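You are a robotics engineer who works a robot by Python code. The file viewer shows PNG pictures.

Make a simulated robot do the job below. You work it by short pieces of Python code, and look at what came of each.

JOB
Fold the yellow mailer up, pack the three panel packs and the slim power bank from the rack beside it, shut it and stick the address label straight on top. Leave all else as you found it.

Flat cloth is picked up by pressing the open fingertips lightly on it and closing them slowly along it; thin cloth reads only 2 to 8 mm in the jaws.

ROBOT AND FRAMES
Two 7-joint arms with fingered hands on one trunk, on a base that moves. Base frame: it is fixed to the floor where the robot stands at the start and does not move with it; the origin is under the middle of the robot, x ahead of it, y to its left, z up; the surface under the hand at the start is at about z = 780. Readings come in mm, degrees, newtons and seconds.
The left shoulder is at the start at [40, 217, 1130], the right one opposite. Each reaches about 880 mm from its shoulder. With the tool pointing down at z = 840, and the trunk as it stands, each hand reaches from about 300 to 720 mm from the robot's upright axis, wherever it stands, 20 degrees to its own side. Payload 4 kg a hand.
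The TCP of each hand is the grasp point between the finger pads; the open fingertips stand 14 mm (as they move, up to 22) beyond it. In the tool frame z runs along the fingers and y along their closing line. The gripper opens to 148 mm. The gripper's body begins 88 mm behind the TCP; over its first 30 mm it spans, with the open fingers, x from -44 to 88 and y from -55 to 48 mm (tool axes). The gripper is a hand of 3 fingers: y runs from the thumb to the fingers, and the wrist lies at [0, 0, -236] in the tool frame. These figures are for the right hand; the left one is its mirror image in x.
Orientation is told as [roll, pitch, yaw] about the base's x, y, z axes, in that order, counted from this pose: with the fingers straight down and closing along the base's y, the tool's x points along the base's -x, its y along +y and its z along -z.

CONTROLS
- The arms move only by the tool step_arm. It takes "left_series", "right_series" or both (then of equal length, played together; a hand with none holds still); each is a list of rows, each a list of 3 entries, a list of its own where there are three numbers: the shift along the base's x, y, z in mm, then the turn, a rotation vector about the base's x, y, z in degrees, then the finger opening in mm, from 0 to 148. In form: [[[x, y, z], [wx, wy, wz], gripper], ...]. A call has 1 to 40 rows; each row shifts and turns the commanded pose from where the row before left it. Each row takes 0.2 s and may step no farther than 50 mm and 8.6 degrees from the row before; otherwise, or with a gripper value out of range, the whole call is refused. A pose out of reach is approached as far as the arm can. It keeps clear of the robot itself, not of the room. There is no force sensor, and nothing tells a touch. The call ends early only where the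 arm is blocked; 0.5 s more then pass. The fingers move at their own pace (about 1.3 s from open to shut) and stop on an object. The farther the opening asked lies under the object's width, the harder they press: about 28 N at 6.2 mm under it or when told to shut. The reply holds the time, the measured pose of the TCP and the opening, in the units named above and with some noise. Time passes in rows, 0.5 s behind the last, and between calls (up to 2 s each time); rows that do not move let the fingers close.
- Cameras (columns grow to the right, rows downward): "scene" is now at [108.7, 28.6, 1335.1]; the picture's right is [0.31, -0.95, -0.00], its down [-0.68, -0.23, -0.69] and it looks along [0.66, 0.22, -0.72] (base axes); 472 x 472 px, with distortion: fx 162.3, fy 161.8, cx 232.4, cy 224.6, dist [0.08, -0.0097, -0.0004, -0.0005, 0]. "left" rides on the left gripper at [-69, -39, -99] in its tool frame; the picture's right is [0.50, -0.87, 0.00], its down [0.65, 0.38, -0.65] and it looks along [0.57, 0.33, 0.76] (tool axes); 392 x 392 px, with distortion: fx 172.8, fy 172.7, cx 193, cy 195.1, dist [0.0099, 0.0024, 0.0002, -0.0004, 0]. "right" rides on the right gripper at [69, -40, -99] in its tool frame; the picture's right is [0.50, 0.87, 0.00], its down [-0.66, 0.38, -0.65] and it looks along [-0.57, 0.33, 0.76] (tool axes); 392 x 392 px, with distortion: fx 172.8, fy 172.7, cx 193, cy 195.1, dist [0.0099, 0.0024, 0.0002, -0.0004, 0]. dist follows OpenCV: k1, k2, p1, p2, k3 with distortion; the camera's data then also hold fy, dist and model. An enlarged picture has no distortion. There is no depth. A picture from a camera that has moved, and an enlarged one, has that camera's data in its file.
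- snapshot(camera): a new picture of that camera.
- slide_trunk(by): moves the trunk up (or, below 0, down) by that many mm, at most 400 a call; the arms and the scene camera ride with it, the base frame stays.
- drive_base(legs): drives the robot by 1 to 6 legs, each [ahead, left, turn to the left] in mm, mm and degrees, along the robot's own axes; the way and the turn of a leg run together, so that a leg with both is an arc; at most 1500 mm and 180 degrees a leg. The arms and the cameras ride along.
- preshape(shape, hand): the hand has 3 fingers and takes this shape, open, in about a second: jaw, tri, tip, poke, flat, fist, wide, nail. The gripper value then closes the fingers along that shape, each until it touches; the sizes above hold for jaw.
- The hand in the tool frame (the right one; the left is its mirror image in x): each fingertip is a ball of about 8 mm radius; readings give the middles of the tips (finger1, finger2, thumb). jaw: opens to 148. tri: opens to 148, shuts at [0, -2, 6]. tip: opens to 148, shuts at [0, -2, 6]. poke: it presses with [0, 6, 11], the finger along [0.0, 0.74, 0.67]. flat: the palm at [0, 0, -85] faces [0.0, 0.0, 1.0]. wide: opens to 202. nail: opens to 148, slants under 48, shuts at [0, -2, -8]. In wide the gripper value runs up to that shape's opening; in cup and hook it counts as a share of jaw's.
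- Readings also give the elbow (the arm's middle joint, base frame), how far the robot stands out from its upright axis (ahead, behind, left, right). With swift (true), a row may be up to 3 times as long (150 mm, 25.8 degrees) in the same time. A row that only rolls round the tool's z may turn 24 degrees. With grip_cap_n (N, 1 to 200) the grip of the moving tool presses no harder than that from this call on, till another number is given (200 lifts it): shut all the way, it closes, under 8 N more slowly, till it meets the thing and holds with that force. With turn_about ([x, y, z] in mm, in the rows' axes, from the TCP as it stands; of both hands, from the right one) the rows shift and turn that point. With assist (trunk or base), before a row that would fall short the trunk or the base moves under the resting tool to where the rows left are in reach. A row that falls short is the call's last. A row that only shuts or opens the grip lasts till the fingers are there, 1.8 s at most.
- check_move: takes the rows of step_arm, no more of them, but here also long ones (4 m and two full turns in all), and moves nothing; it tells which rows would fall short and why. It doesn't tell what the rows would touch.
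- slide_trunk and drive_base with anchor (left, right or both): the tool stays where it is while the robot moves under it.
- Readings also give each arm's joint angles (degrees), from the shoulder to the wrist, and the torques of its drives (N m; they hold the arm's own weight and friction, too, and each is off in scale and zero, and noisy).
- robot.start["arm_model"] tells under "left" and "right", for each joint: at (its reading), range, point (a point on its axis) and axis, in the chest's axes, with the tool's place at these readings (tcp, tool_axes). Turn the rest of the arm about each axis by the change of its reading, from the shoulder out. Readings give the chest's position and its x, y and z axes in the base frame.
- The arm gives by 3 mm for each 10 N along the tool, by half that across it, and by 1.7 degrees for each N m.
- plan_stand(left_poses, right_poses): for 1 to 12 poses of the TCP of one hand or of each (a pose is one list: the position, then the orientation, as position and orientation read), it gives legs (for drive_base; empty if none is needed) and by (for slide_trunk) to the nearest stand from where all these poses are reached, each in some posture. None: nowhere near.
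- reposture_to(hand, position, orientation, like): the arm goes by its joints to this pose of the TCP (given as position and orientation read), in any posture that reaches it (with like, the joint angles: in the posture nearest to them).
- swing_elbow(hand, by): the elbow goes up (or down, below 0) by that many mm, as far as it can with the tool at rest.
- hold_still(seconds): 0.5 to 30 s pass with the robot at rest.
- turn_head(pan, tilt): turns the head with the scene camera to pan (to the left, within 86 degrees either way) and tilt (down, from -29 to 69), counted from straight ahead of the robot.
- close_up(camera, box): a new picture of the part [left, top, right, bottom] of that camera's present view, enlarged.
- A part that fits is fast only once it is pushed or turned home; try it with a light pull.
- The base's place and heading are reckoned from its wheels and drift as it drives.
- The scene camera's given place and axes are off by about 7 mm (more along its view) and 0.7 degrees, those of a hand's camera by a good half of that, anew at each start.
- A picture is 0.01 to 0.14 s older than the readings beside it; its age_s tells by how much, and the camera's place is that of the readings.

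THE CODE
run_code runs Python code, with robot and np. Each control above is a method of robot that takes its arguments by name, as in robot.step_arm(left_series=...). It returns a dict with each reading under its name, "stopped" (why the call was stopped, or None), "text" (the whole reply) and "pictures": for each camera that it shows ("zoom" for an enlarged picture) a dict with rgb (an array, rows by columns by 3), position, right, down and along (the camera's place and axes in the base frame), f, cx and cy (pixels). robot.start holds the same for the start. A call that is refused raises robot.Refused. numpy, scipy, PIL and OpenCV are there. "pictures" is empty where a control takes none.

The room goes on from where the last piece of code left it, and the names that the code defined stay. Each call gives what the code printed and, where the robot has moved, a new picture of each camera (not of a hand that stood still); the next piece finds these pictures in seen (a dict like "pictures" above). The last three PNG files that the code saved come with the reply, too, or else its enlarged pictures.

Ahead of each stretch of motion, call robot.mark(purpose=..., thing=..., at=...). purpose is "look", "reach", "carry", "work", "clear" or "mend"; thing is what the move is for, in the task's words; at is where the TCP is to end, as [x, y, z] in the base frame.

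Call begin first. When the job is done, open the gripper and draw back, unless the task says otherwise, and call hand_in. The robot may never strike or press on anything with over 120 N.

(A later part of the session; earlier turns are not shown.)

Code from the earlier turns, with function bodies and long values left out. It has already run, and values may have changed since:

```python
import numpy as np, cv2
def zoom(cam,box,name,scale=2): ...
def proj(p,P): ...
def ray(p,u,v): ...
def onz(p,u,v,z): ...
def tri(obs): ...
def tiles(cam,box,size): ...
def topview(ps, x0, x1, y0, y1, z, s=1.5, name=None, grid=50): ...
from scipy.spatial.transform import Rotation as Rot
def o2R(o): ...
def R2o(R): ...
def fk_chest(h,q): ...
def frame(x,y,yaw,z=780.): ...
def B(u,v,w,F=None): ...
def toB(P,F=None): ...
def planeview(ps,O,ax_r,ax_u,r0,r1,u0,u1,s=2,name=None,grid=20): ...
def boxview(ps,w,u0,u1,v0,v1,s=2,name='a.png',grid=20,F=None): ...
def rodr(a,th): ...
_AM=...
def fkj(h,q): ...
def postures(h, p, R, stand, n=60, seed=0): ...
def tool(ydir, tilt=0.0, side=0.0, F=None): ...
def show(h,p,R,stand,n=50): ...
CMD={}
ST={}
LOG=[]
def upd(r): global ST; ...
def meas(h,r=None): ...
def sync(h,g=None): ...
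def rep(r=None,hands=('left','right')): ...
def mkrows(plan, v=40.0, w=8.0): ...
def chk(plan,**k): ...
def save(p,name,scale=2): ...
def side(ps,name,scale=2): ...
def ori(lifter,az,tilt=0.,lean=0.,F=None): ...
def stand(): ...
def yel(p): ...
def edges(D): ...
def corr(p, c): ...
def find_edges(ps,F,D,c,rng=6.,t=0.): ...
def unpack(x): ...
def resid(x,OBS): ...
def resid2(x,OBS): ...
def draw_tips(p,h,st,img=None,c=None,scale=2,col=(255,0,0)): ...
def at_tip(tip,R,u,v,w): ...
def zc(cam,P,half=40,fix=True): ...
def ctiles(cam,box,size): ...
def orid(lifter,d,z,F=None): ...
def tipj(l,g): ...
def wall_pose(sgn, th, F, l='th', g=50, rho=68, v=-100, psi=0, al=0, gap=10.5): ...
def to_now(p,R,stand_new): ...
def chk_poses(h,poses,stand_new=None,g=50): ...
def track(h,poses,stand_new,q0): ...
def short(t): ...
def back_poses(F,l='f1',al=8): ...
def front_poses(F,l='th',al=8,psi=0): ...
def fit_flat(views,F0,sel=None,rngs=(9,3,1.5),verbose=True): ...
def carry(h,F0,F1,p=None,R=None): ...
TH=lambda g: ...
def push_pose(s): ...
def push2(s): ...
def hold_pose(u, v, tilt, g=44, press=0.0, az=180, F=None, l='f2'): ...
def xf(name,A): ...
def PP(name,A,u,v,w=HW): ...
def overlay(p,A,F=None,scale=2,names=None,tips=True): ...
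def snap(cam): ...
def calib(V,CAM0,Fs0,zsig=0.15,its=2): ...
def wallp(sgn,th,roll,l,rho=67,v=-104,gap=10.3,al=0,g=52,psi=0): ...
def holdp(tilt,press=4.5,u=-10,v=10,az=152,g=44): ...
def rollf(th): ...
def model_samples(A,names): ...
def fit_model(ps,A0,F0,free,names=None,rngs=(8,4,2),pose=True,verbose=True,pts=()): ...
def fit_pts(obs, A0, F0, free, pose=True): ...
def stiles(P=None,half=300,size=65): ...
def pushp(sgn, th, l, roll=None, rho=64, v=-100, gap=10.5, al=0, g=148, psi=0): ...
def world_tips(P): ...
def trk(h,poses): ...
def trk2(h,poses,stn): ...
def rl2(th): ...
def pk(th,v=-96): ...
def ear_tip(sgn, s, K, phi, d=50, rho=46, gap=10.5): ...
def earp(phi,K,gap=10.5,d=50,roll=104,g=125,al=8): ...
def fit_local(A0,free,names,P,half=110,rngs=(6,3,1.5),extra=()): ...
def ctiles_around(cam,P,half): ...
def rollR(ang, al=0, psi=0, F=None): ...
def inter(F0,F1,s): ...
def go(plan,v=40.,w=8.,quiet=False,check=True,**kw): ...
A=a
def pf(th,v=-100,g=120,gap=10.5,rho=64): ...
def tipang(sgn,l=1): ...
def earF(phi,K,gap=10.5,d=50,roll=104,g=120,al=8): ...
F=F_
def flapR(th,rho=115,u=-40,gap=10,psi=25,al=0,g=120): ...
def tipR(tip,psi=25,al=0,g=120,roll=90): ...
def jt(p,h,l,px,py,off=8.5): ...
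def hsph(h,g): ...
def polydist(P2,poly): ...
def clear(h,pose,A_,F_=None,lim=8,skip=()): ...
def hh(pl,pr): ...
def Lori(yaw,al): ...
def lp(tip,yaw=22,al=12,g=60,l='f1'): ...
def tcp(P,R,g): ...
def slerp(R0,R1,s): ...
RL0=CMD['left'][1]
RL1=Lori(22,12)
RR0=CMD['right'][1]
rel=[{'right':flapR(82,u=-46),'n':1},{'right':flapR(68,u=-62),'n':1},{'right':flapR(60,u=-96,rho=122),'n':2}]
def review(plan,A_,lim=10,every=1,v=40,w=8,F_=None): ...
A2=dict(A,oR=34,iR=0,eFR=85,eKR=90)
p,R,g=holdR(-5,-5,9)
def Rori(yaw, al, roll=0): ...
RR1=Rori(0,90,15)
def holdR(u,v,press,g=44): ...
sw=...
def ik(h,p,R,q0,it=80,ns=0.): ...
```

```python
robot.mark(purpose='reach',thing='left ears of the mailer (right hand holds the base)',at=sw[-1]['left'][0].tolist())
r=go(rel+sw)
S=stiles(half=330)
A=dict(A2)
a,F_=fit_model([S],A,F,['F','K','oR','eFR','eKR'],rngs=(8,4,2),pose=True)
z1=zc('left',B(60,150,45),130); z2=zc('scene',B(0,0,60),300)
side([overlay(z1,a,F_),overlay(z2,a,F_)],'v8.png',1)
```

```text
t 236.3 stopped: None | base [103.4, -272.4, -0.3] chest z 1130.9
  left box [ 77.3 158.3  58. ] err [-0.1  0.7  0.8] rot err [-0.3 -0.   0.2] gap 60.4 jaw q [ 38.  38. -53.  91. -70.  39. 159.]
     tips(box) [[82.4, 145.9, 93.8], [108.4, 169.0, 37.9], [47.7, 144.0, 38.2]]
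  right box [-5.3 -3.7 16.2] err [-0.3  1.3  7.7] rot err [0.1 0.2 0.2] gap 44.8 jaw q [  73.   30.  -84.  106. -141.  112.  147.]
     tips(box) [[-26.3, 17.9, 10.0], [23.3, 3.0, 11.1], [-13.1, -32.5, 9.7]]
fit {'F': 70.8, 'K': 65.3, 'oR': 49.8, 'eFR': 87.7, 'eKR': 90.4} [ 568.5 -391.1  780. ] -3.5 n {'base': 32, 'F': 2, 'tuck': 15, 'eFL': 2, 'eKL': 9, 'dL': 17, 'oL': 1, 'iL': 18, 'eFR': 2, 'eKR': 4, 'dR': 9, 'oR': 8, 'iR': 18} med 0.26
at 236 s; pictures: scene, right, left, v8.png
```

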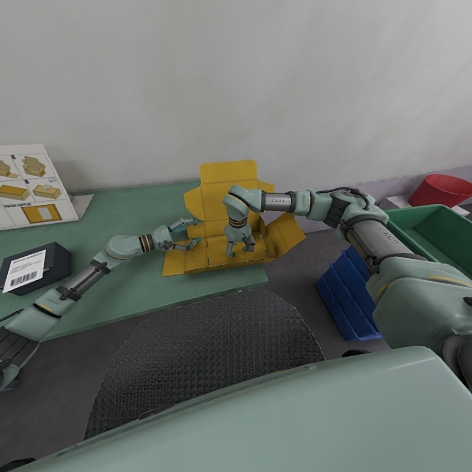

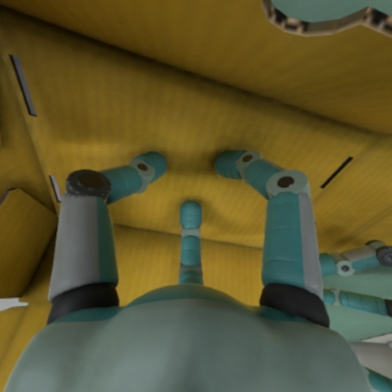

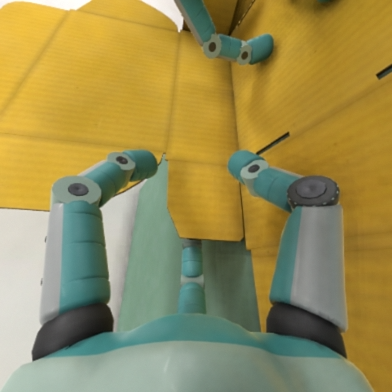

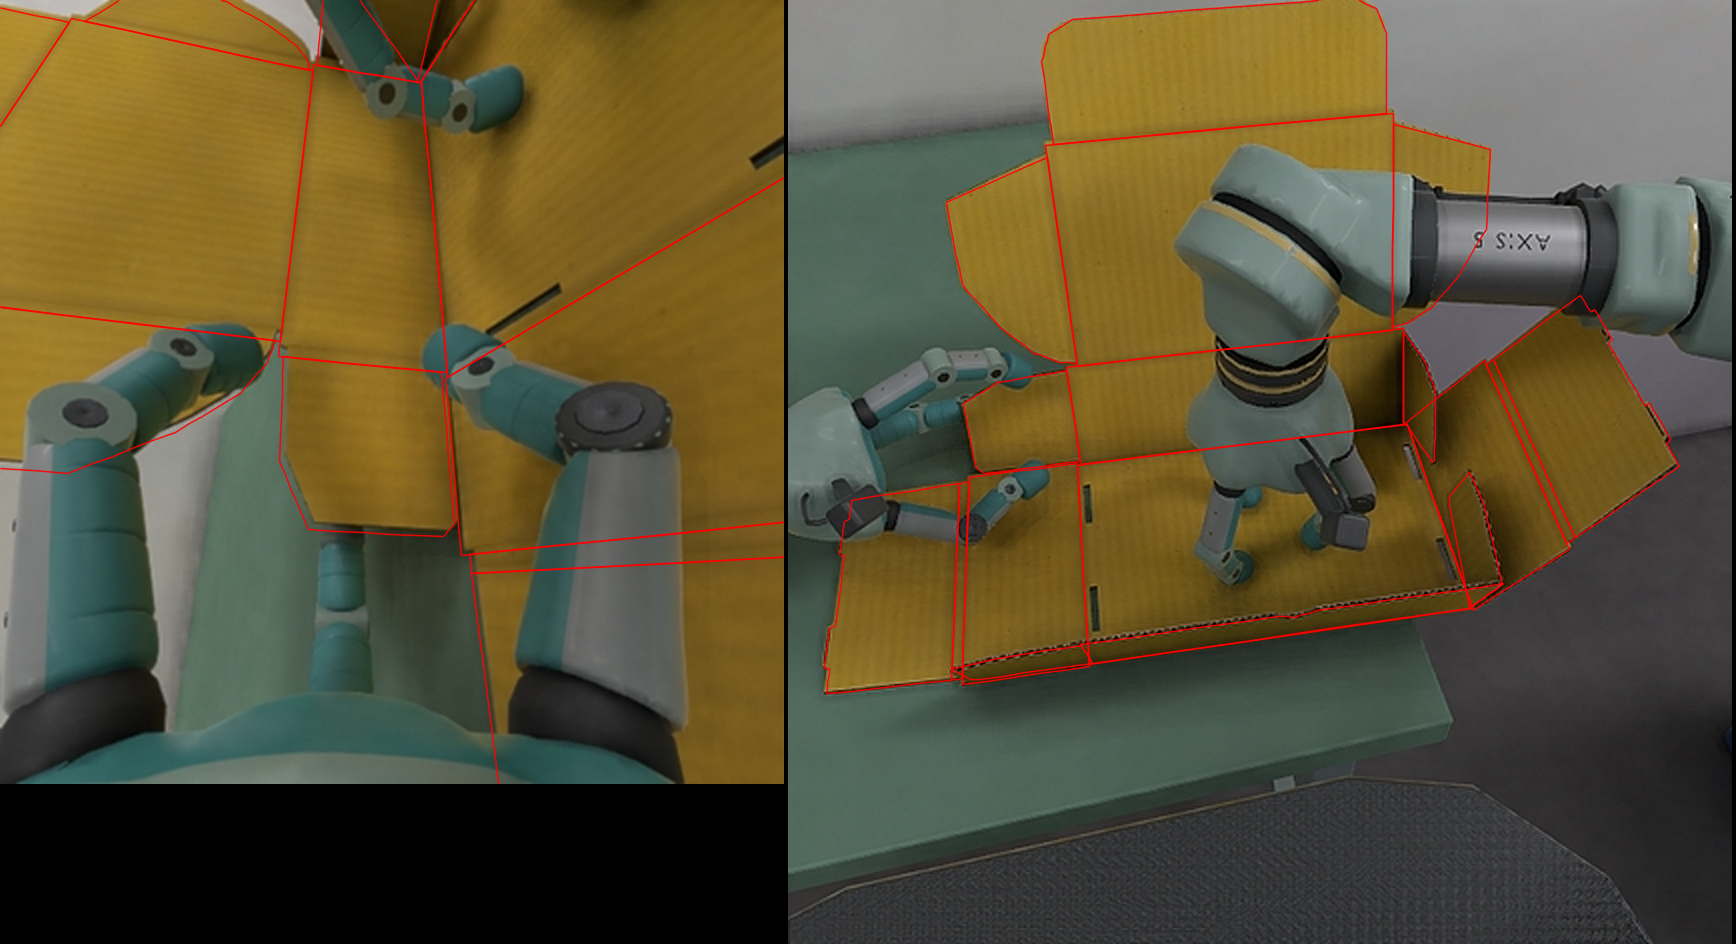

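```python
A=a; BX=F=F_
def rev2(h,steps,lim=8,other=None):
    tr=track(h,[s[0][:2] for s in steps],stand(),ST[h+'_joint angles'])
    for (P,d),(ok,q,e) in zip(steps,tr):
        o=CMD['right' if h=='left' else 'left'] if other is None else other
        print('  ',np.round(toB(P[0])).astype(int).tolist(),'' if ok else 'NO',np.round(q).astype(int).tolist(),'hh',int(hh(P,o) if h=='left' else hh(o,P)),d,clear(h,P,dict(A,**d),BX,lim))
stB=[(lp(ear_tip(1,1,K,ph,gap=9.5,d=49),yaw=y,g=g),dict(K=K,eKL=ph)) for ph,K,y,g in ((0,67,22,60),(4,76,21,60),(14,82,20,60),(28,82,18,60),(42,81,16,60),(56,80,14,60),(70,79,12,60),(84,78,10,60),(98,76,9,60),(112,73,8,60),(126,69,8,60),(138,66,8,60),(148,63,8,60),(156,61,8,60))]
rev2('left',stB)
stF=[(lp(ear_tip(-1,1,K,ph,gap=9.5,d=49),yaw=y,g=g),dict(F=K,eFL=ph,eKL=90)) for ph,K,y,g in ((0,71,22,60),(4,80,21,60),(14,86,20,60),(28,86,18,60),(42,85,16,60),(56,84,14,60),(70,83,12,60),(84,82,10,60),(98,80,9,60),(112,78,8,60),(126,75,8,60),(138,72,8,60),(148,69,8,60),(156,67,8,60))]
rev2('left',stF)
```

```text
[72, 157, 60]  [41, 39, -57, 91, -65, 36, 157] hh 115 {'K': 67, 'eKL': 0} f1.tip/eKL:0 f1.d/eKL:1 f1.m/eKL:1
   [62, 158, 64]  [43, 41, -62, 93, -59, 34, 155] hh 115 {'K': 76, 'eKL': 4} f1.tip/eKL:0 f1.d/eKL:1 f1.m/eKL:3
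   [49, 159, 67]  [45, 44, -66, 95, -53, 31, 152] hh 109 {'K': 82, 'eKL': 14} f1.tip/eKL:0 f1.d/eKL:2 f1.m/eKL:8
   [37, 158, 69]  [48, 45, -71, 96, -48, 31, 147] hh 103 {'K': 82, 'eKL': 28} f1.tip/eKL:0 f1.d/eKL:4
   [26, 154, 71]  [50, 46, -75, 97, -42, 30, 143] hh 97 {'K': 81, 'eKL': 42} f1.tip/eKL:0 f1.d/eKL:5
   [18, 147, 73]  [53, 46, -79, 98, -38, 30, 139] hh 89 {'K': 80, 'eKL': 56} f1.tip/eKL:0 f1.d/eKL:6
   [11, 139, 74]  [56, 46, -83, 98, -34, 31, 136] hh 80 {'K': 79, 'eKL': 70} f1.tip/eKL:0 f1.d/eKL:6
   [7, 129, 76]  [58, 45, -86, 98, -31, 31, 133] hh 71 {'K': 78, 'eKL': 84} f1.tip/eKL:0 f1.d/eKL:6
   [7, 118, 78]  [61, 43, -89, 97, -27, 30, 131] hh 60 {'K': 76, 'eKL': 98} f1.tip/eKL:0 f1.d/eKL:5
   [11, 106, 79]  [63, 41, -92, 96, -24, 30, 129] hh 51 {'K': 73, 'eKL': 112} f1.tip/eKL:0 f1.d/eKL:4
   [18, 94, 80]  [65, 39, -94, 95, -21, 30, 127] hh 43 {'K': 69, 'eKL': 126} f1.tip/eKL:0 f1.d/eKL:3
   [26, 85, 79]  [66, 37, -95, 93, -18, 30, 125] hh 40 {'K': 66, 'eKL': 138} f1.tip/eKL:0 f1.d/eKL:2
   [35, 79, 78]  [67, 36, -97, 90, -15, 30, 123] hh 35 {'K': 63, 'eKL': 148} f1.tip/eKL:0 f1.d/eKL:1 f1.m/eKL:5
   [41, 75, 75]  [68, 34, -98, 88, -13, 31, 121] hh 33 {'K': 61, 'eKL': 156} f1.d/eKL:-0 f1.tip/eKL:0 f1.m/eKL:2
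   [-132, 157, 62]  [37, 60, -82, 130, -64, -1, 170] hh 126 {'F': 71, 'eFL': 0, 'eKL': 90} f1.d/eFL:-3 f1.m/eFL:-2 f1.tip/eFL:0
   [-122, 158, 65]  [37, 60, -79, 128, -58, 3, 164] hh 123 {'F': 80, 'eFL': 4, 'eKL': 90} f1.d/eFL:-2 f1.m/eFL:-1 f1.tip/eFL:0
   [-109, 159, 67]  [38, 59, -78, 126, -51, 6, 157] hh 119 {'F': 86, 'eFL': 14, 'eKL': 90} f1.d/eFL:0 f1.tip/eFL:0 f1.m/eFL:3
   [-97, 158, 68]  [40, 58, -78, 123, -45, 11, 150] hh 113 {'F': 86, 'eFL': 28, 'eKL': 90} f1.tip/eFL:0 f1.d/eFL:1 f1.m/eFL:8
   [-87, 154, 69]  [44, 57, -80, 120, -39, 14, 144] hh 107 {'F': 85, 'eFL': 42, 'eKL': 90} f1.tip/eFL:0 f1.d/eFL:3
   [-79, 147, 71]  [48, 55, -84, 117, -34, 16, 138] hh 99 {'F': 84, 'eFL': 56, 'eKL': 90} f1.tip/eFL:0 f1.d/eFL:4
   [-73, 139, 72]  [53, 53, -88, 115, -28, 18, 134] hh 90 {'F': 83, 'eFL': 70, 'eKL': 90} f1.tip/eFL:0 f1.d/eFL:5
   [-69, 129, 73]  [56, 51, -91, 113, -24, 19, 130] hh 79 {'F': 82, 'eFL': 84, 'eKL': 90} f1.tip/eFL:0 f1.d/eFL:5 th.tip/eFL:7 th.tip/F:7
   [-69, 118, 75]  [59, 50, -94, 113, -20, 18, 127] hh 68 {'F': 80, 'eFL': 98, 'eKL': 90} f1.tip/eFL:0 th.tip/F:5 f1.d/eFL:6 th.tip/eFL:7
   [-71, 106, 76]  [61, 48, -97, 113, -15, 17, 124] hh 56 {'F': 78, 'eFL': 112, 'eKL': 90} f1.tip/eFL:0 th.tip/F:5 f1.d/eFL:6
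   [-78, 94, 77]  [62, 47, -99, 115, -11, 14, 121] hh 45 {'F': 75, 'eFL': 126, 'eKL': 90} f1.tip/eFL:0 f1.d/eFL:6
   [-86, 85, 77]  [62, 46, -100, 116, -6, 11, 117] hh 36 {'F': 72, 'eFL': 138, 'eKL': 90} f1.tip/eFL:0 f1.d/eFL:5
   [-94, 79, 76]  [62, 46, -100, 118, -1, 8, 113] hh 32 {'F': 69, 'eFL': 148, 'eKL': 90} f1.tip/eFL:0 f1.d/eFL:4
   [-101, 75, 75]  [61, 45, -101, 119, 3, 7, 109] hh 31 {'F': 67, 'eFL': 156, 'eKL': 90} f1.tip/eFL:0 f1.d/eFL:4
at 236 s; pictures: none, as the robot has not moved
```

```python
pl=[{'left':s[0],'n':1} for s in stB[:-1]]
robot.mark(purpose='work',thing='back left ear of the mailer',at=pl[-1]['left'][0].tolist())
r=go(pl)
S=stiles(half=330)
A.update(K=63,eKL=148)
a,F_=fit_model([S],A,F,['K'],rngs=(8,4,2),pose=True)
z1=zc('left',B(70,85,45),90); z2=zc('scene',B(40,90,50),130)
side([overlay(z1,a,F_),overlay(z2,a,F_)],'v9.png',1)
```

```text
t 239.5 stopped: None | base [103.4, -272.4, -0.3] chest z 1130.9
  left box [34.6 79.9 79.6] err [0.1 0.9 2. ] rot err [-0.3 -0.2  0.5] gap 60.6 jaw q [ 44.  32. -59.  93. -72.  45. 158.]
     tips(box) [[36.4, 66.6, 115.4], [67.5, 82.9, 59.7], [2.5, 73.1, 59.6]]
  right box [-5.6 -3.6 16.4] err [-0.4  1.1  7.9] rot err [0.2 0.1 0.3] gap 43.8 jaw q [  72.   30.  -84.  106. -141.  111.  147.]
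     tips(box) [[-25.3, 18.2, 10.6], [23.6, 3.9, 11.2], [-13.4, -32.5, 9.8]]
fit {'K': 58.6} [ 568.7 -391.   780. ] -3.5 n {'base': 29, 'F': 1, 'K': 3, 'tuck': 15, 'eFL': 2, 'dL': 17, 'oL': 5, 'iL': 18, 'eFR': 2, 'eKR': 5, 'dR': 9, 'oR': 9, 'iR': 18} med 0.36
at 240 s; pictures: scene, left, v9.png
```

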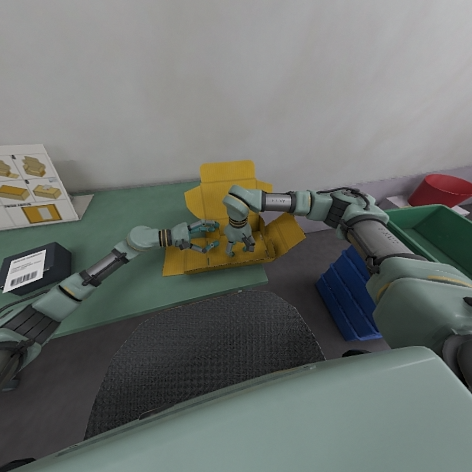

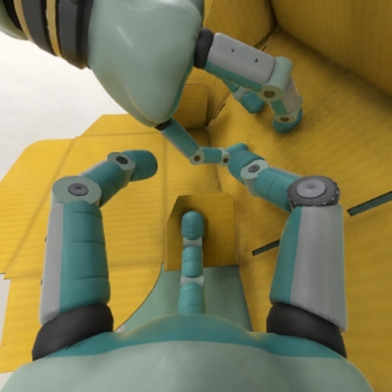

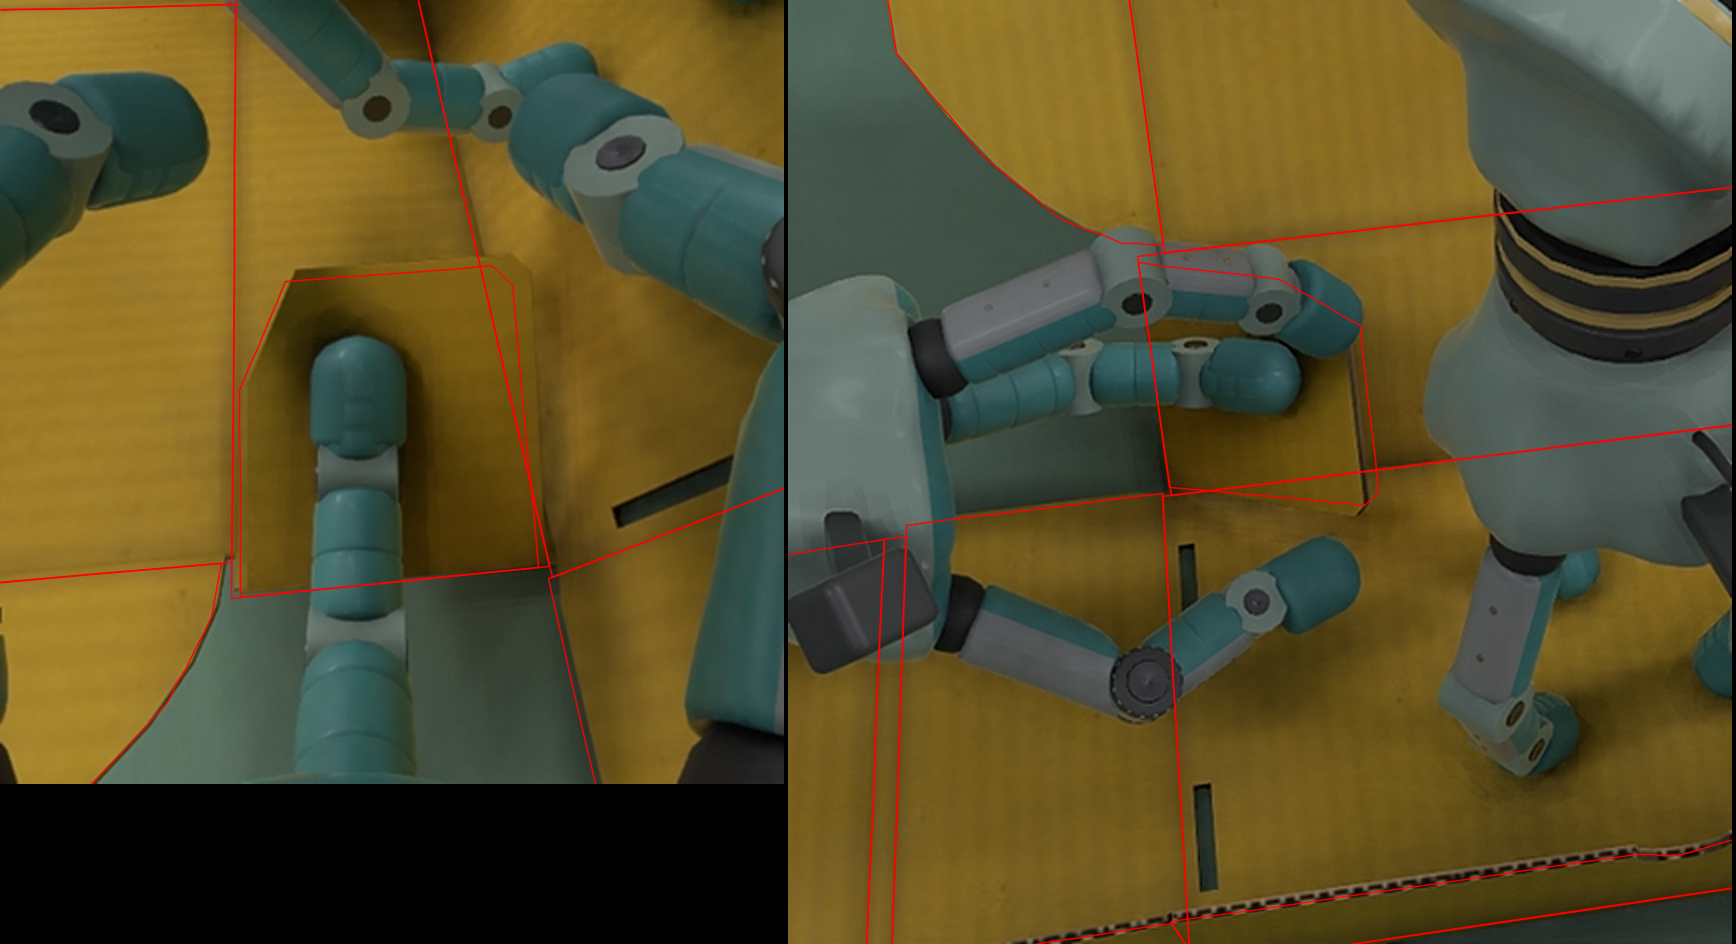

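```python
a,_=fit_pts([(z2,284.5,256,'eKL',84,190.1),(z1,147,135,'eKL',134,190.1),(z1,257,129,'eKL',84,190.1)],a,F_,['eKL'],pose=False)
pl=[{'left':lp(ear_tip(1,1,56.5,156,gap=9.0,d=49),yaw=8),'n':2}]
robot.mark(purpose='work',thing='back left ear of the mailer',at=pl[-1]['left'][0].tolist())
r=go(pl)
S=stiles(half=330)
A.update(K=57,eKL=154)
a,F_=fit_model([S],A,F,['K'],rngs=(8,4,2),pose=True)
z1=zc('left',B(70,85,45),90); z2=zc('scene',B(40,90,50),130)
side([overlay(z1,a,F_),overlay(z2,a,F_)],'v10.png',1)
```

```text
pts {'eKL': 138.1} [ 568.7 -391.   780. ] -3.5 res [-1.  -1.5 -2.7  2.9 -2.3  1.7]
t 240.7 stopped: None | base [103.5, -272.4, -0.3] chest z 1130.9
  left box [45.6 76.4 77.4] err [-0.3  2.   2.4] rot err [-0.4 -0.1  0.7] gap 60.7 jaw q [ 45.  31. -59.  89. -71.  46. 156.]
     tips(box) [[47.6, 63.2, 113.2], [78.4, 79.5, 57.4], [13.5, 69.5, 57.5]]
  right box [-5.5 -3.3 16.6] err [-0.2  1.4  8.1] rot err [ 0.2 -0.1  0.3] gap 43.3 jaw q [  73.   30.  -84.  106. -142.  111.  147.]
     tips(box) [[-25.1, 18.5, 10.7], [22.9, 4.8, 10.8], [-13.2, -32.2, 10.0]]
fit {'K': 51.4} [ 568.7 -391.   780. ] -3.5 n {'base': 28, 'F': 2, 'K': 2, 'lid': 1, 'tuck': 20, 'eFL': 2, 'dL': 17, 'oL': 6, 'iL': 19, 'eFR': 3, 'eKR': 5, 'dR': 9, 'oR': 9, 'iR': 18} med 0.34
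at 241 s; pictures: scene, left, v10.png
```

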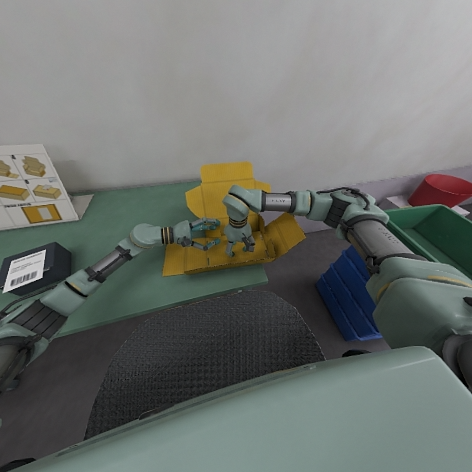

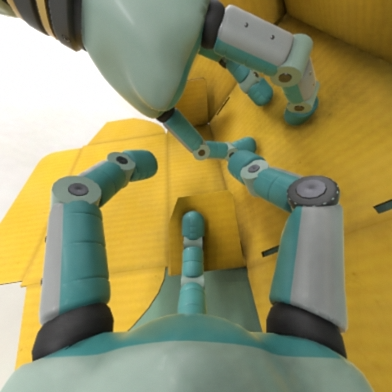

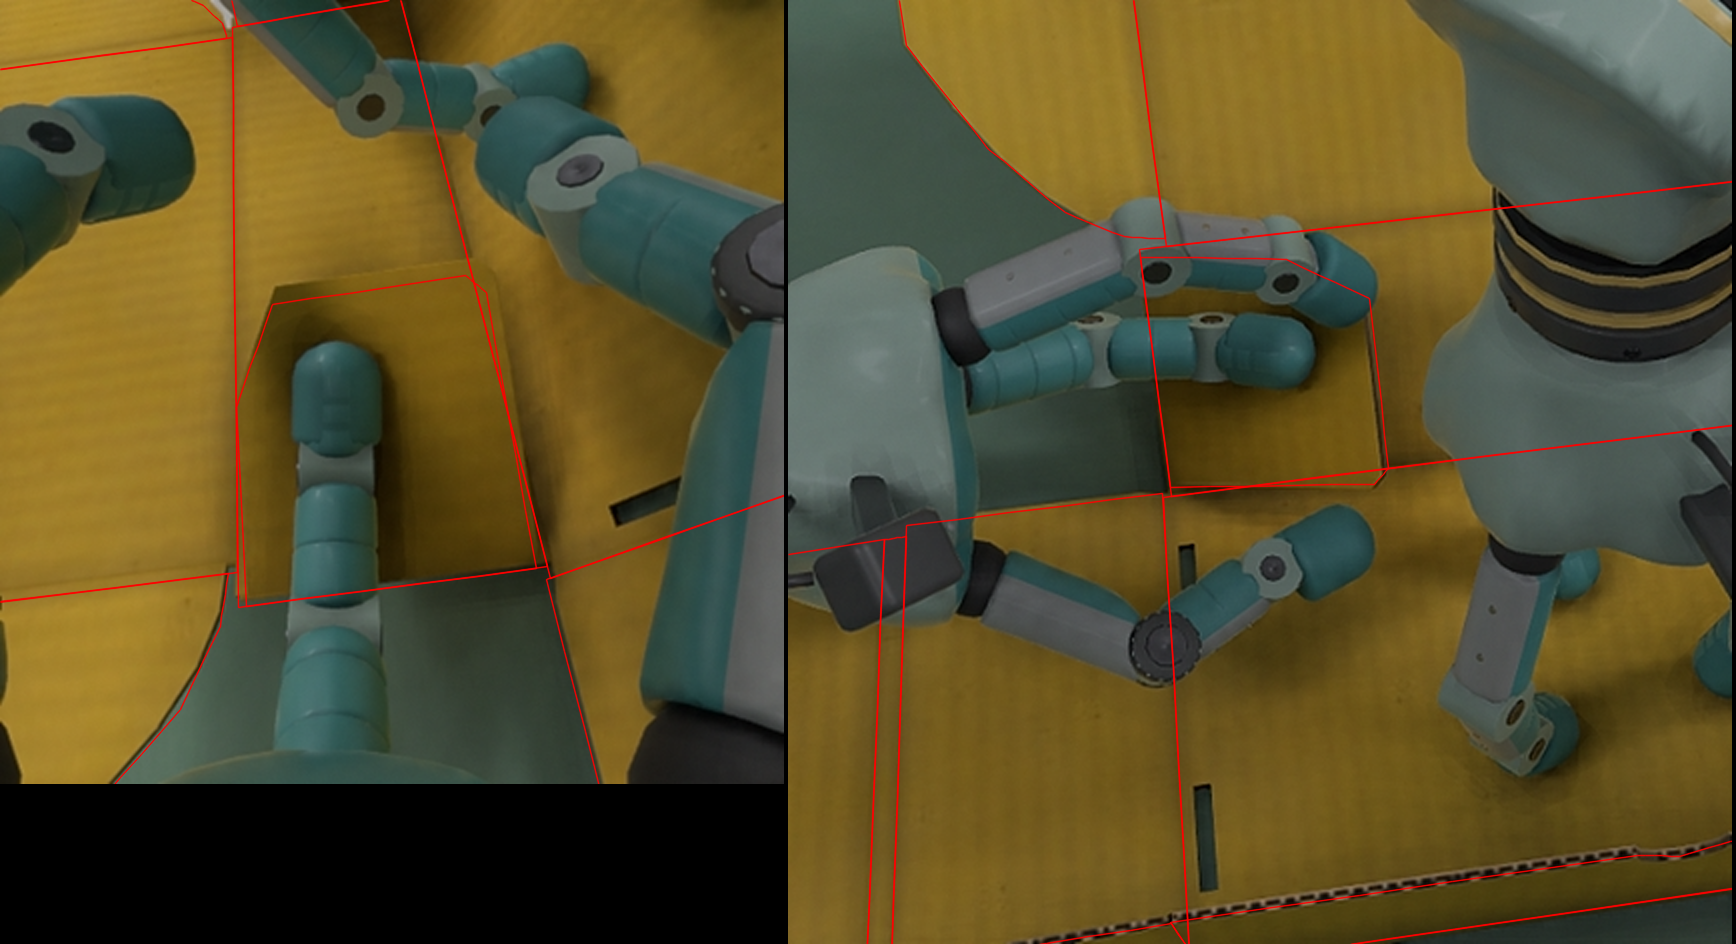

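```python
pl=[{'left':lp(ear_tip(1,1,58,156,gap=8.5,d=49,rho=27),yaw=8),'n':3}]
robot.mark(purpose='work',thing='back left ear of the mailer',at=pl[-1]['left'][0].tolist())
r=go(pl)
S=stiles(half=330)
A.update(K=57,eKL=154)
a,F_=fit_model([S],A,F,['K'],rngs=(8,4,2),pose=True)
z1=zc('left',B(70,85,45),90); z2=zc('scene',B(40,90,50),130)
side([overlay(z1,a,F_),overlay(z2,a,F_)],'v11.png',1)
```

```text
t 241.8 stopped: None | base [103.5, -272.4, -0.3] chest z 1130.9
  left box [35.5 75.5 60.2] err [0.8 1.3 1.5] rot err [-0.3 -0.3  0.8] gap 60.7 jaw q [ 43.  31. -59.  90. -71.  45. 154.]
     tips(box) [[37.4, 62.3, 96.0], [68.4, 78.7, 40.3], [3.5, 68.5, 40.2]]
  right box [-5.3 -3.1 16.5] err [-0.   1.6  8. ] rot err [0.1 0.1 0.2] gap 43.9 jaw q [  73.   30.  -84.  106. -142.  111.  147.]
     tips(box) [[-24.9, 18.7, 10.7], [23.6, 4.6, 10.7], [-13.1, -31.9, 9.9]]
fit {'K': 51.2} [ 568.7 -391.1  780. ] -3.5 n {'base': 32, 'F': 1, 'K': 1, 'tuck': 21, 'eFL': 2, 'dL': 17, 'oL': 5, 'sL': 1, 'iL': 16, 'eFR': 3, 'eKR': 5, 'dR': 9, 'oR': 9, 'iR': 18} med 0.31
at 242 s; pictures: scene, left, v11.png
```

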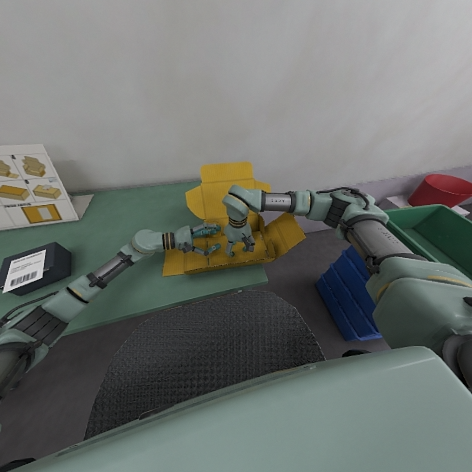

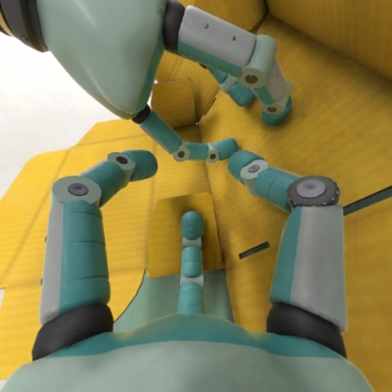

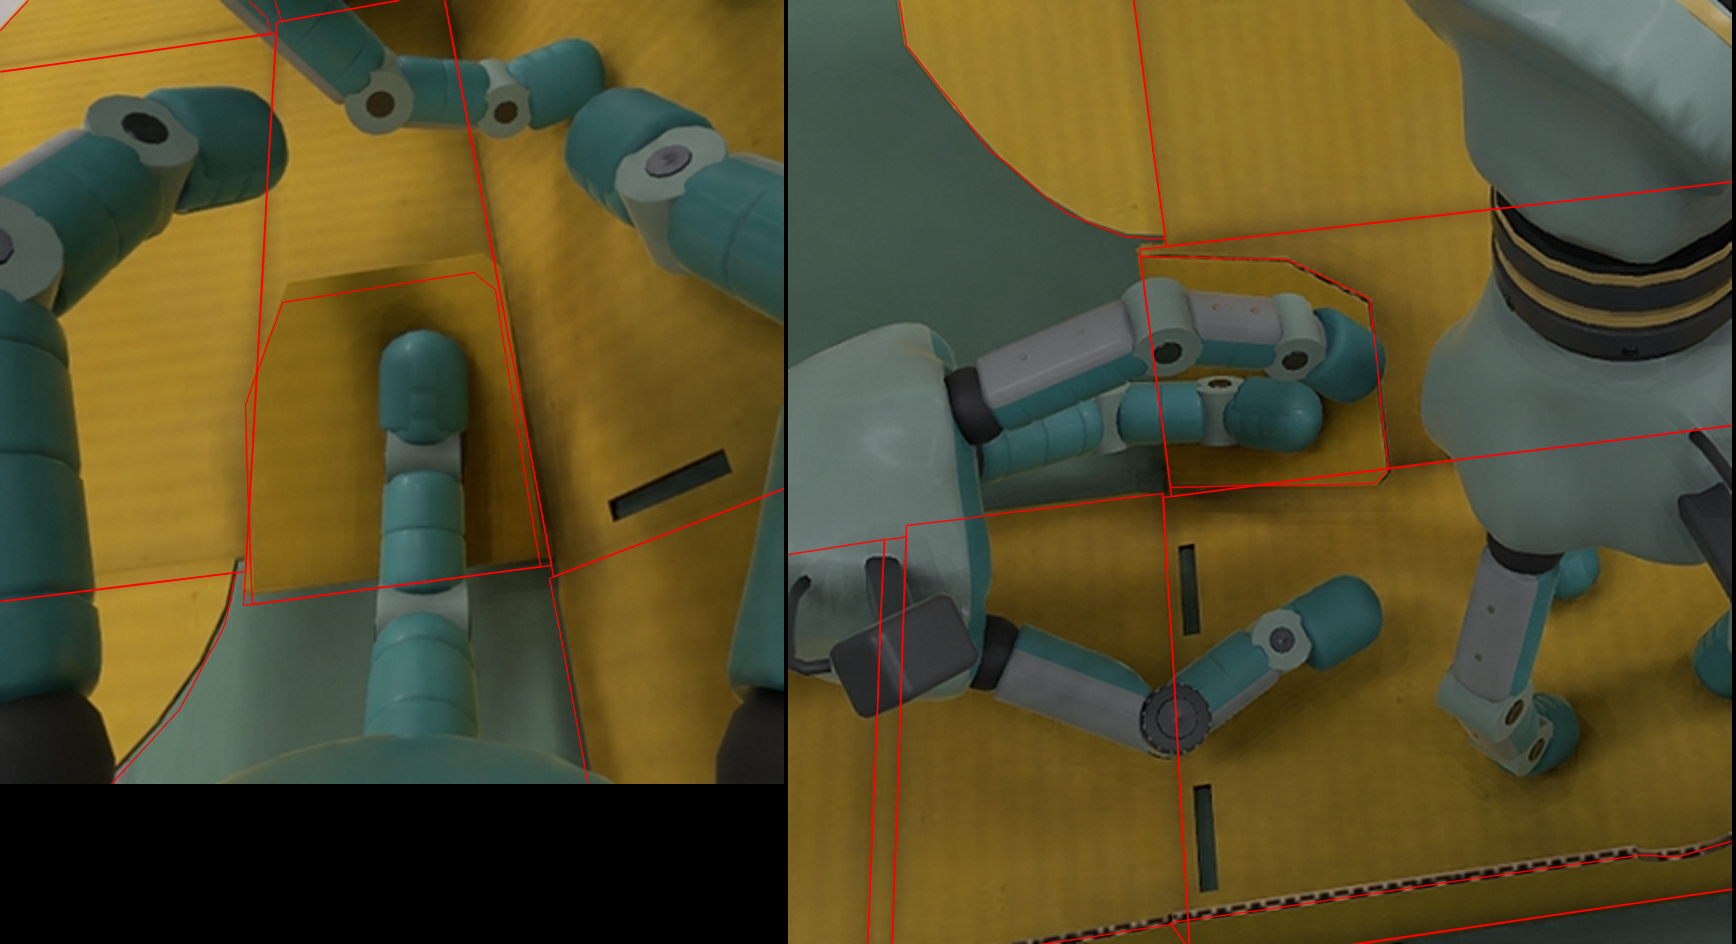

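```python
A=a
out=[(lp(ear_tip(1,1,K,ph,gap=gp,d=49,rho=rh),yaw=8),dict(K=K,eKL=max(ph,88))) for ph,K,gp,rh in ((142,54,9.5,29),(124,56,10,32),(106,57,11,35),(88,58,16,38))]
ov=[(lp(t,yaw=10,al=15,g=70),dict(K=58,eKL=88)) for t in ((20,175,52),(-30,212,48),(-80,216,44),(-108,205,40))]
stF=[(lp(ear_tip(-1,1,K,ph,gap=gp,d=49,rho=rh),yaw=10,al=15,g=70),dict(F=K,eFL=ph,eKL=88,K=58)) for ph,K,gp,rh in ((0,71,19,42),(3,79,13,42),(14,86,11,42),(28,87,9.5,42),(42,86,9.5,42),(56,85,9.5,41),(70,84,9.5,39),(84,83,9.5,36),(98,81,9.5,33),(112,79,9.5,30),(126,76,9.3,28),(138,74,9,27),(148,72,8.5,27),(156,70,8.5,27))]
rev2('left',out+ov+stF)
```

```text
[31, 83, 67]  [45, 33, -63, 90, -66, 45, 153] hh 39 {'K': 54, 'eKL': 142} f1.tip/eKL:0 f1.d/eKL:1
   [24, 96, 74]  [47, 36, -66, 92, -62, 43, 152] hh 47 {'K': 56, 'eKL': 124} f1.tip/eKL:1 f1.d/eKL:4
   [21, 113, 78]  [49, 39, -68, 93, -56, 42, 148] hh 61 {'K': 57, 'eKL': 106} f1.tip/eKL:2 f1.d/eKL:6
   [23, 133, 79]  [51, 41, -71, 92, -51, 43, 143] hh 80 {'K': 58, 'eKL': 88} f1.tip/eKL:7
   [-17, 169, 74]  [51, 51, -75, 103, -48, 36, 145] hh 108 {'K': 58, 'eKL': 88} 
   [-67, 206, 70]  [47, 60, -76, 110, -43, 35, 138] hh 148 {'K': 58, 'eKL': 88} th.tip/eFL:4
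   [-117, 210, 66]  [43, 65, -78, 118, -39, 30, 134] hh 164 {'K': 58, 'eKL': 88} 
   [-145, 199, 62]  [43, 66, -82, 123, -36, 24, 132] hh 164 {'K': 58, 'eKL': 88} 
   [-145, 161, 57]  [48, 61, -90, 125, -35, 15, 135] hh 130 {'F': 71, 'eFL': 0, 'eKL': 88, 'K': 58} f1.m/eFL:3 f1.d/eFL:4
   [-132, 162, 63]  [53, 60, -93, 124, -30, 15, 132] hh 124 {'F': 79, 'eFL': 3, 'eKL': 88, 'K': 58} f1.d/eFL:-2 f1.m/eFL:-2 f1.tip/eFL:4
   [-115, 162, 66]  [56, 59, -95, 121, -25, 17, 128] hh 120 {'F': 86, 'eFL': 14, 'eKL': 88, 'K': 58} f1.d/eFL:-0 f1.m/eFL:1 f1.tip/eFL:2
   [-101, 160, 66]  [59, 58, -97, 119, -21, 18, 126] hh 114 {'F': 87, 'eFL': 28, 'eKL': 88, 'K': 58} f1.tip/eFL:0 f1.d/eFL:1 f1.m/eFL:6
   [-91, 155, 67]  [61, 56, -99, 117, -17, 18, 123] hh 107 {'F': 86, 'eFL': 42, 'eKL': 88, 'K': 58} f1.tip/eFL:0 f1.d/eFL:2
   [-82, 147, 68]  [63, 54, -100, 116, -14, 17, 121] hh 97 {'F': 85, 'eFL': 56, 'eKL': 88, 'K': 58} f1.tip/eFL:0 f1.d/eFL:4
   [-75, 138, 67]  [64, 52, -102, 115, -10, 16, 119] hh 86 {'F': 84, 'eFL': 70, 'eKL': 88, 'K': 58} f1.tip/eFL:0 f1.d/eFL:5
   [-71, 127, 65]  [65, 50, -103, 114, -7, 15, 117] hh 74 {'F': 83, 'eFL': 84, 'eKL': 88, 'K': 58} f1.tip/eFL:0 f1.d/eFL:5
   [-69, 115, 64]  [65, 48, -103, 114, -3, 13, 114] hh 63 {'F': 81, 'eFL': 98, 'eKL': 88, 'K': 58} f1.tip/eFL:0 f1.d/eFL:6
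   [-71, 102, 62]  [65, 47, -104, 115, 1, 11, 111] hh 53 {'F': 79, 'eFL': 112, 'eKL': 88, 'K': 58} f1.tip/eFL:0 f1.d/eFL:6
   [-77, 91, 62]  [65, 45, -104, 116, 5, 8, 108] hh 45 {'F': 76, 'eFL': 126, 'eKL': 88, 'K': 58} f1.tip/eFL:0 f1.d/eFL:5
   [-83, 82, 60]  [64, 45, -103, 117, 9, 5, 105] hh 36 {'F': 74, 'eFL': 138, 'eKL': 88, 'K': 58} f1.tip/eFL:-0 f1.d/eFL:4
   [-90, 75, 60]  [63, 44, -103, 118, 13, 3, 102] hh 30 {'F': 72, 'eFL': 148, 'eKL': 88, 'K': 58} f1.tip/eFL:-1 f1.d/eFL:3
   [-97, 71, 58]  [62, 44, -102, 119, 16, 2, 99] hh 28 {'F': 70, 'eFL': 156, 'eKL': 88, 'K': 58} f1.tip/eFL:-1 f1.d/eFL:3
at 242 s; pictures: none, as the robot has not moved
```

```python
upd(robot.hold_still(seconds=4))
ov=[(lp(t,yaw=10,al=15,g=70),{}) for t in ((24,178,52),(-14,216,48),(-55,222,46),(-88,218,44),(-110,203,41))]
pl=[{'left':s[0],'n':1,'v':50} for s in out+ov+stF[:1]]
robot.mark(purpose='reach',thing='front left ear of the mailer',at=pl[-1]['left'][0].tolist())
r=go(pl,quiet=True)
pl=[{'left':s[0],'n':1} for s in stF[1:]]
robot.mark(purpose='work',thing='front left ear of the mailer',at=pl[-1]['left'][0].tolist())
r=go(pl)
S=stiles(half=330)
A.update(K=57,eKL=88,F=66,eFL=152)
a,F_=fit_model([S],A,F,['K','eKL'],rngs=(12,8,4,2),pose=True)
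z1=zc('left',B(-70,85,45),110); z2=zc('scene',B(0,90,50),150)
side([overlay(z1,a,F_),overlay(z2,a,F_)],'v12.png',1)
```

```text
t 253.0 stopped: None | base [103.5, -272.4, -0.3] chest z 1131.4
  left box [-97.   72.5  58.9] err [-0.3  1.8  0.4] rot err [-0.2 -0.3  0.1] gap 70.4 jaw q [  60.   45. -100.  120.  -60.    1.  174.]
     tips(box) [[-94.9, 56.5, 98.4], [-61.3, 79.3, 36.5], [-133.3, 65.7, 36.0]]
  right box [-4.2 -1.1 17.9] err [1.1 3.6 9.4] rot err [ 0.3 -0.2  0.3] gap 43.3 jaw q [  72.   30.  -84.  106. -142.  111.  147.]
     tips(box) [[-25.9, 19.7, 12.3], [25.4, 6.6, 12.4], [-11.9, -30.0, 11.2]]
fit {'K': 49.4, 'eKL': 89.6} [ 568.7 -391.2  780. ] -3.5 n {'base': 25, 'F': 2, 'K': 1, 'tuck': 24, 'eKL': 3, 'dL': 17, 'oL': 10, 'iL': 15, 'eFR': 2, 'eKR': 5, 'dR': 9, 'oR': 9, 'iR': 18} med 0.35
at 253 s; pictures: scene, left, v12.png
```

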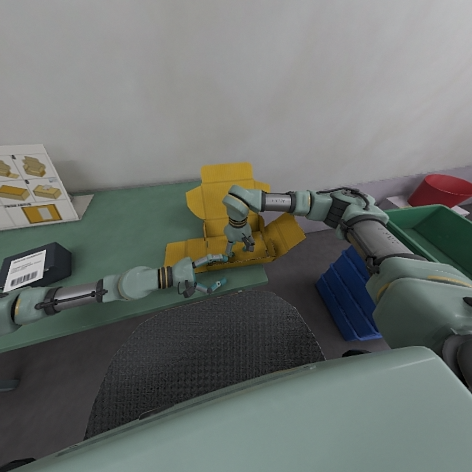

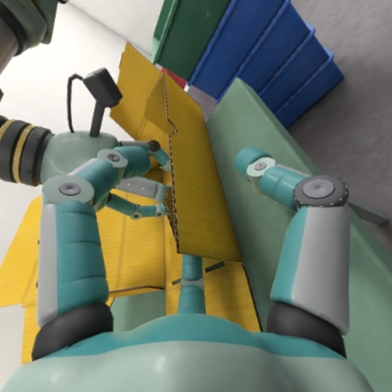

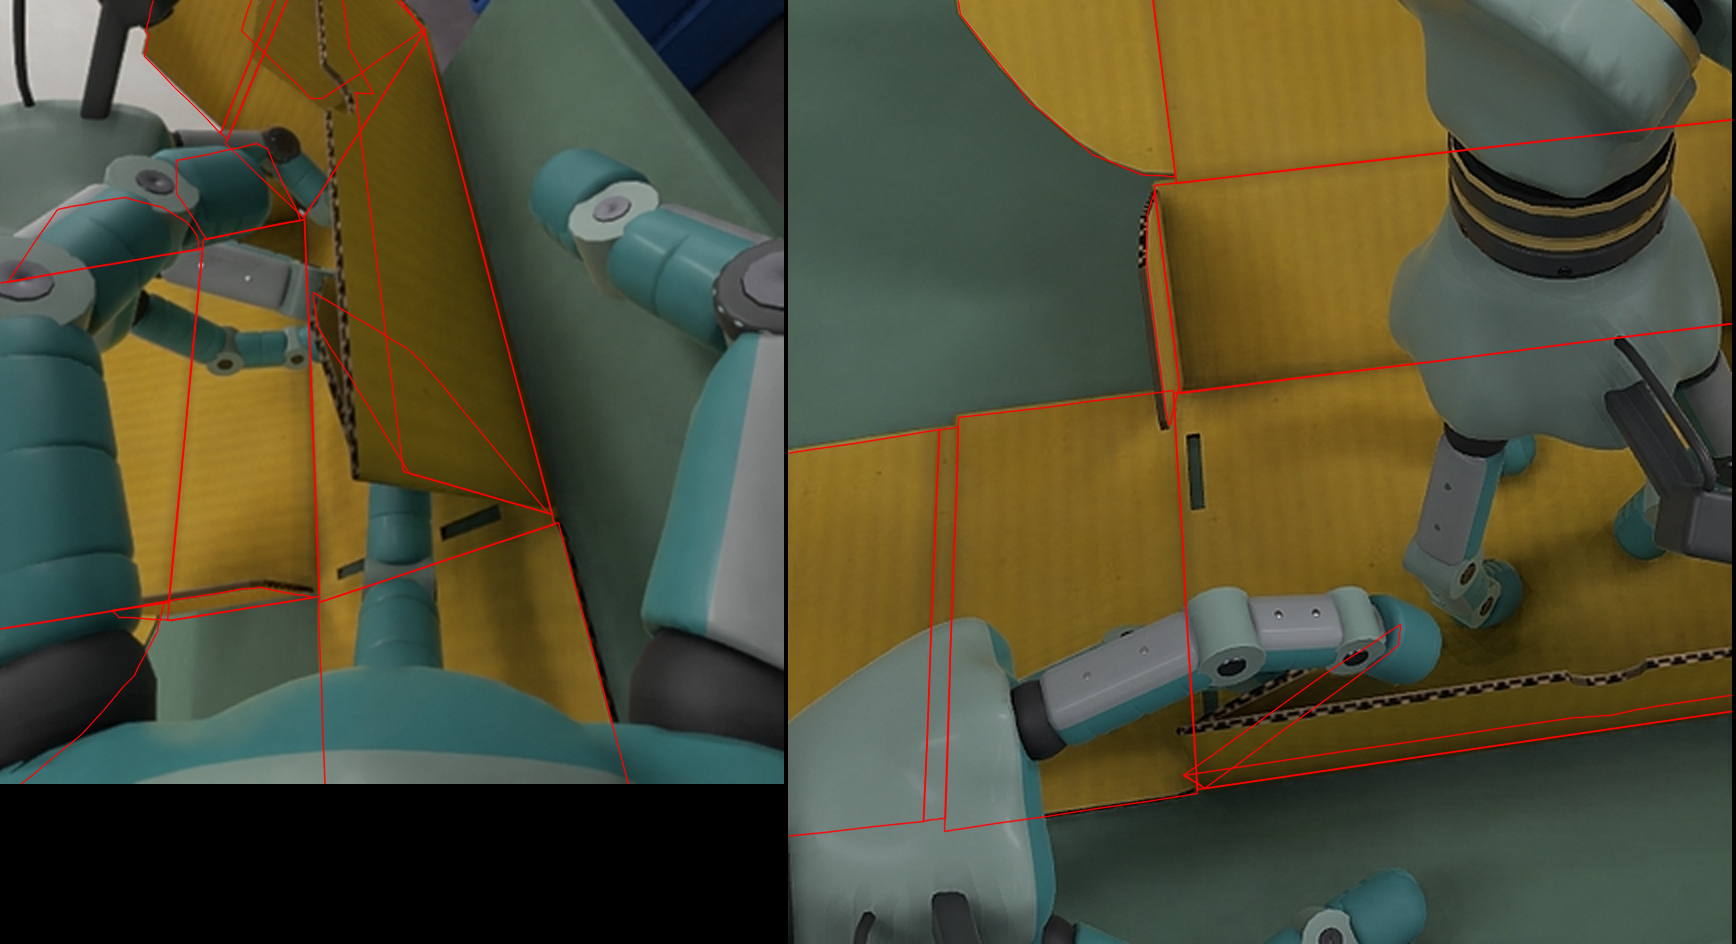

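```python
A=a; A['F']=76
upd(robot.hold_still(seconds=1.5))
pl=[{'left':lp(ear_tip(-1,1,K,ph,gap=gp,d=49,rho=rh),yaw=10,al=15,g=70),'n':1} for ph,K,gp,rh in ((146,74,9.5,27),(130,75,10,29),(112,76,11,31),(94,76,14,33))]+[{'left':lp((-12,146,48),yaw=10,al=13,g=90),'n':1}]
robot.mark(purpose='clear',thing='front left ear of the mailer',at=pl[-1]['left'][0].tolist())
r=go(pl)
S=stiles(half=330)
A.update(eFL=89)
a,F_=fit_model([S],A,F,['K','eKL','F','eFL'],rngs=(8,4,2),pose=True)
z1=zc('left',B(0,118,45),130); z2=zc('scene',B(0,90,50),150)
side([overlay(z1,a,F_),overlay(z2,a,F_)],'v13.png',1)
```

```text
t 256.2 stopped: None | base [103.5, -272.4, -0.3] chest z 1131.8
  left box [-58.8 138.3  75.9] err [-1.6  0.4  0.7] rot err [-0.3 -0.2 -0.1] gap 88.9 jaw q [ 50.  52. -80. 113. -45.  24. 147.]
     tips(box) [[-56.2, 120.9, 126.7], [-13.9, 145.8, 48.5], [-103.8, 129.7, 49.0]]
  right box [-4.2 -1.1 17.8] err [1.1 3.6 9.3] rot err [ 0.4 -0.2  0.5] gap 44.2 jaw q [  72.   30.  -84.  106. -142.  111.  147.]
     tips(box) [[-25.9, 19.7, 12.3], [25.4, 6.7, 12.4], [-11.8, -30.0, 11.1]]
fit {'K': 49.4, 'eKL': 89.8, 'F': 74.3, 'eFL': 89.0} [ 568.8 -391.1  780. ] -3.5 n {'base': 30, 'F': 11, 'K': 1, 'tuck': 25, 'eKL': 3, 'dL': 17, 'oL': 9, 'sL': 1, 'iL': 10, 'eFR': 2, 'eKR': 5, 'dR': 9, 'oR': 8, 'iR': 18} med 0.3
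at 256 s; pictures: scene, left, v13.png
```

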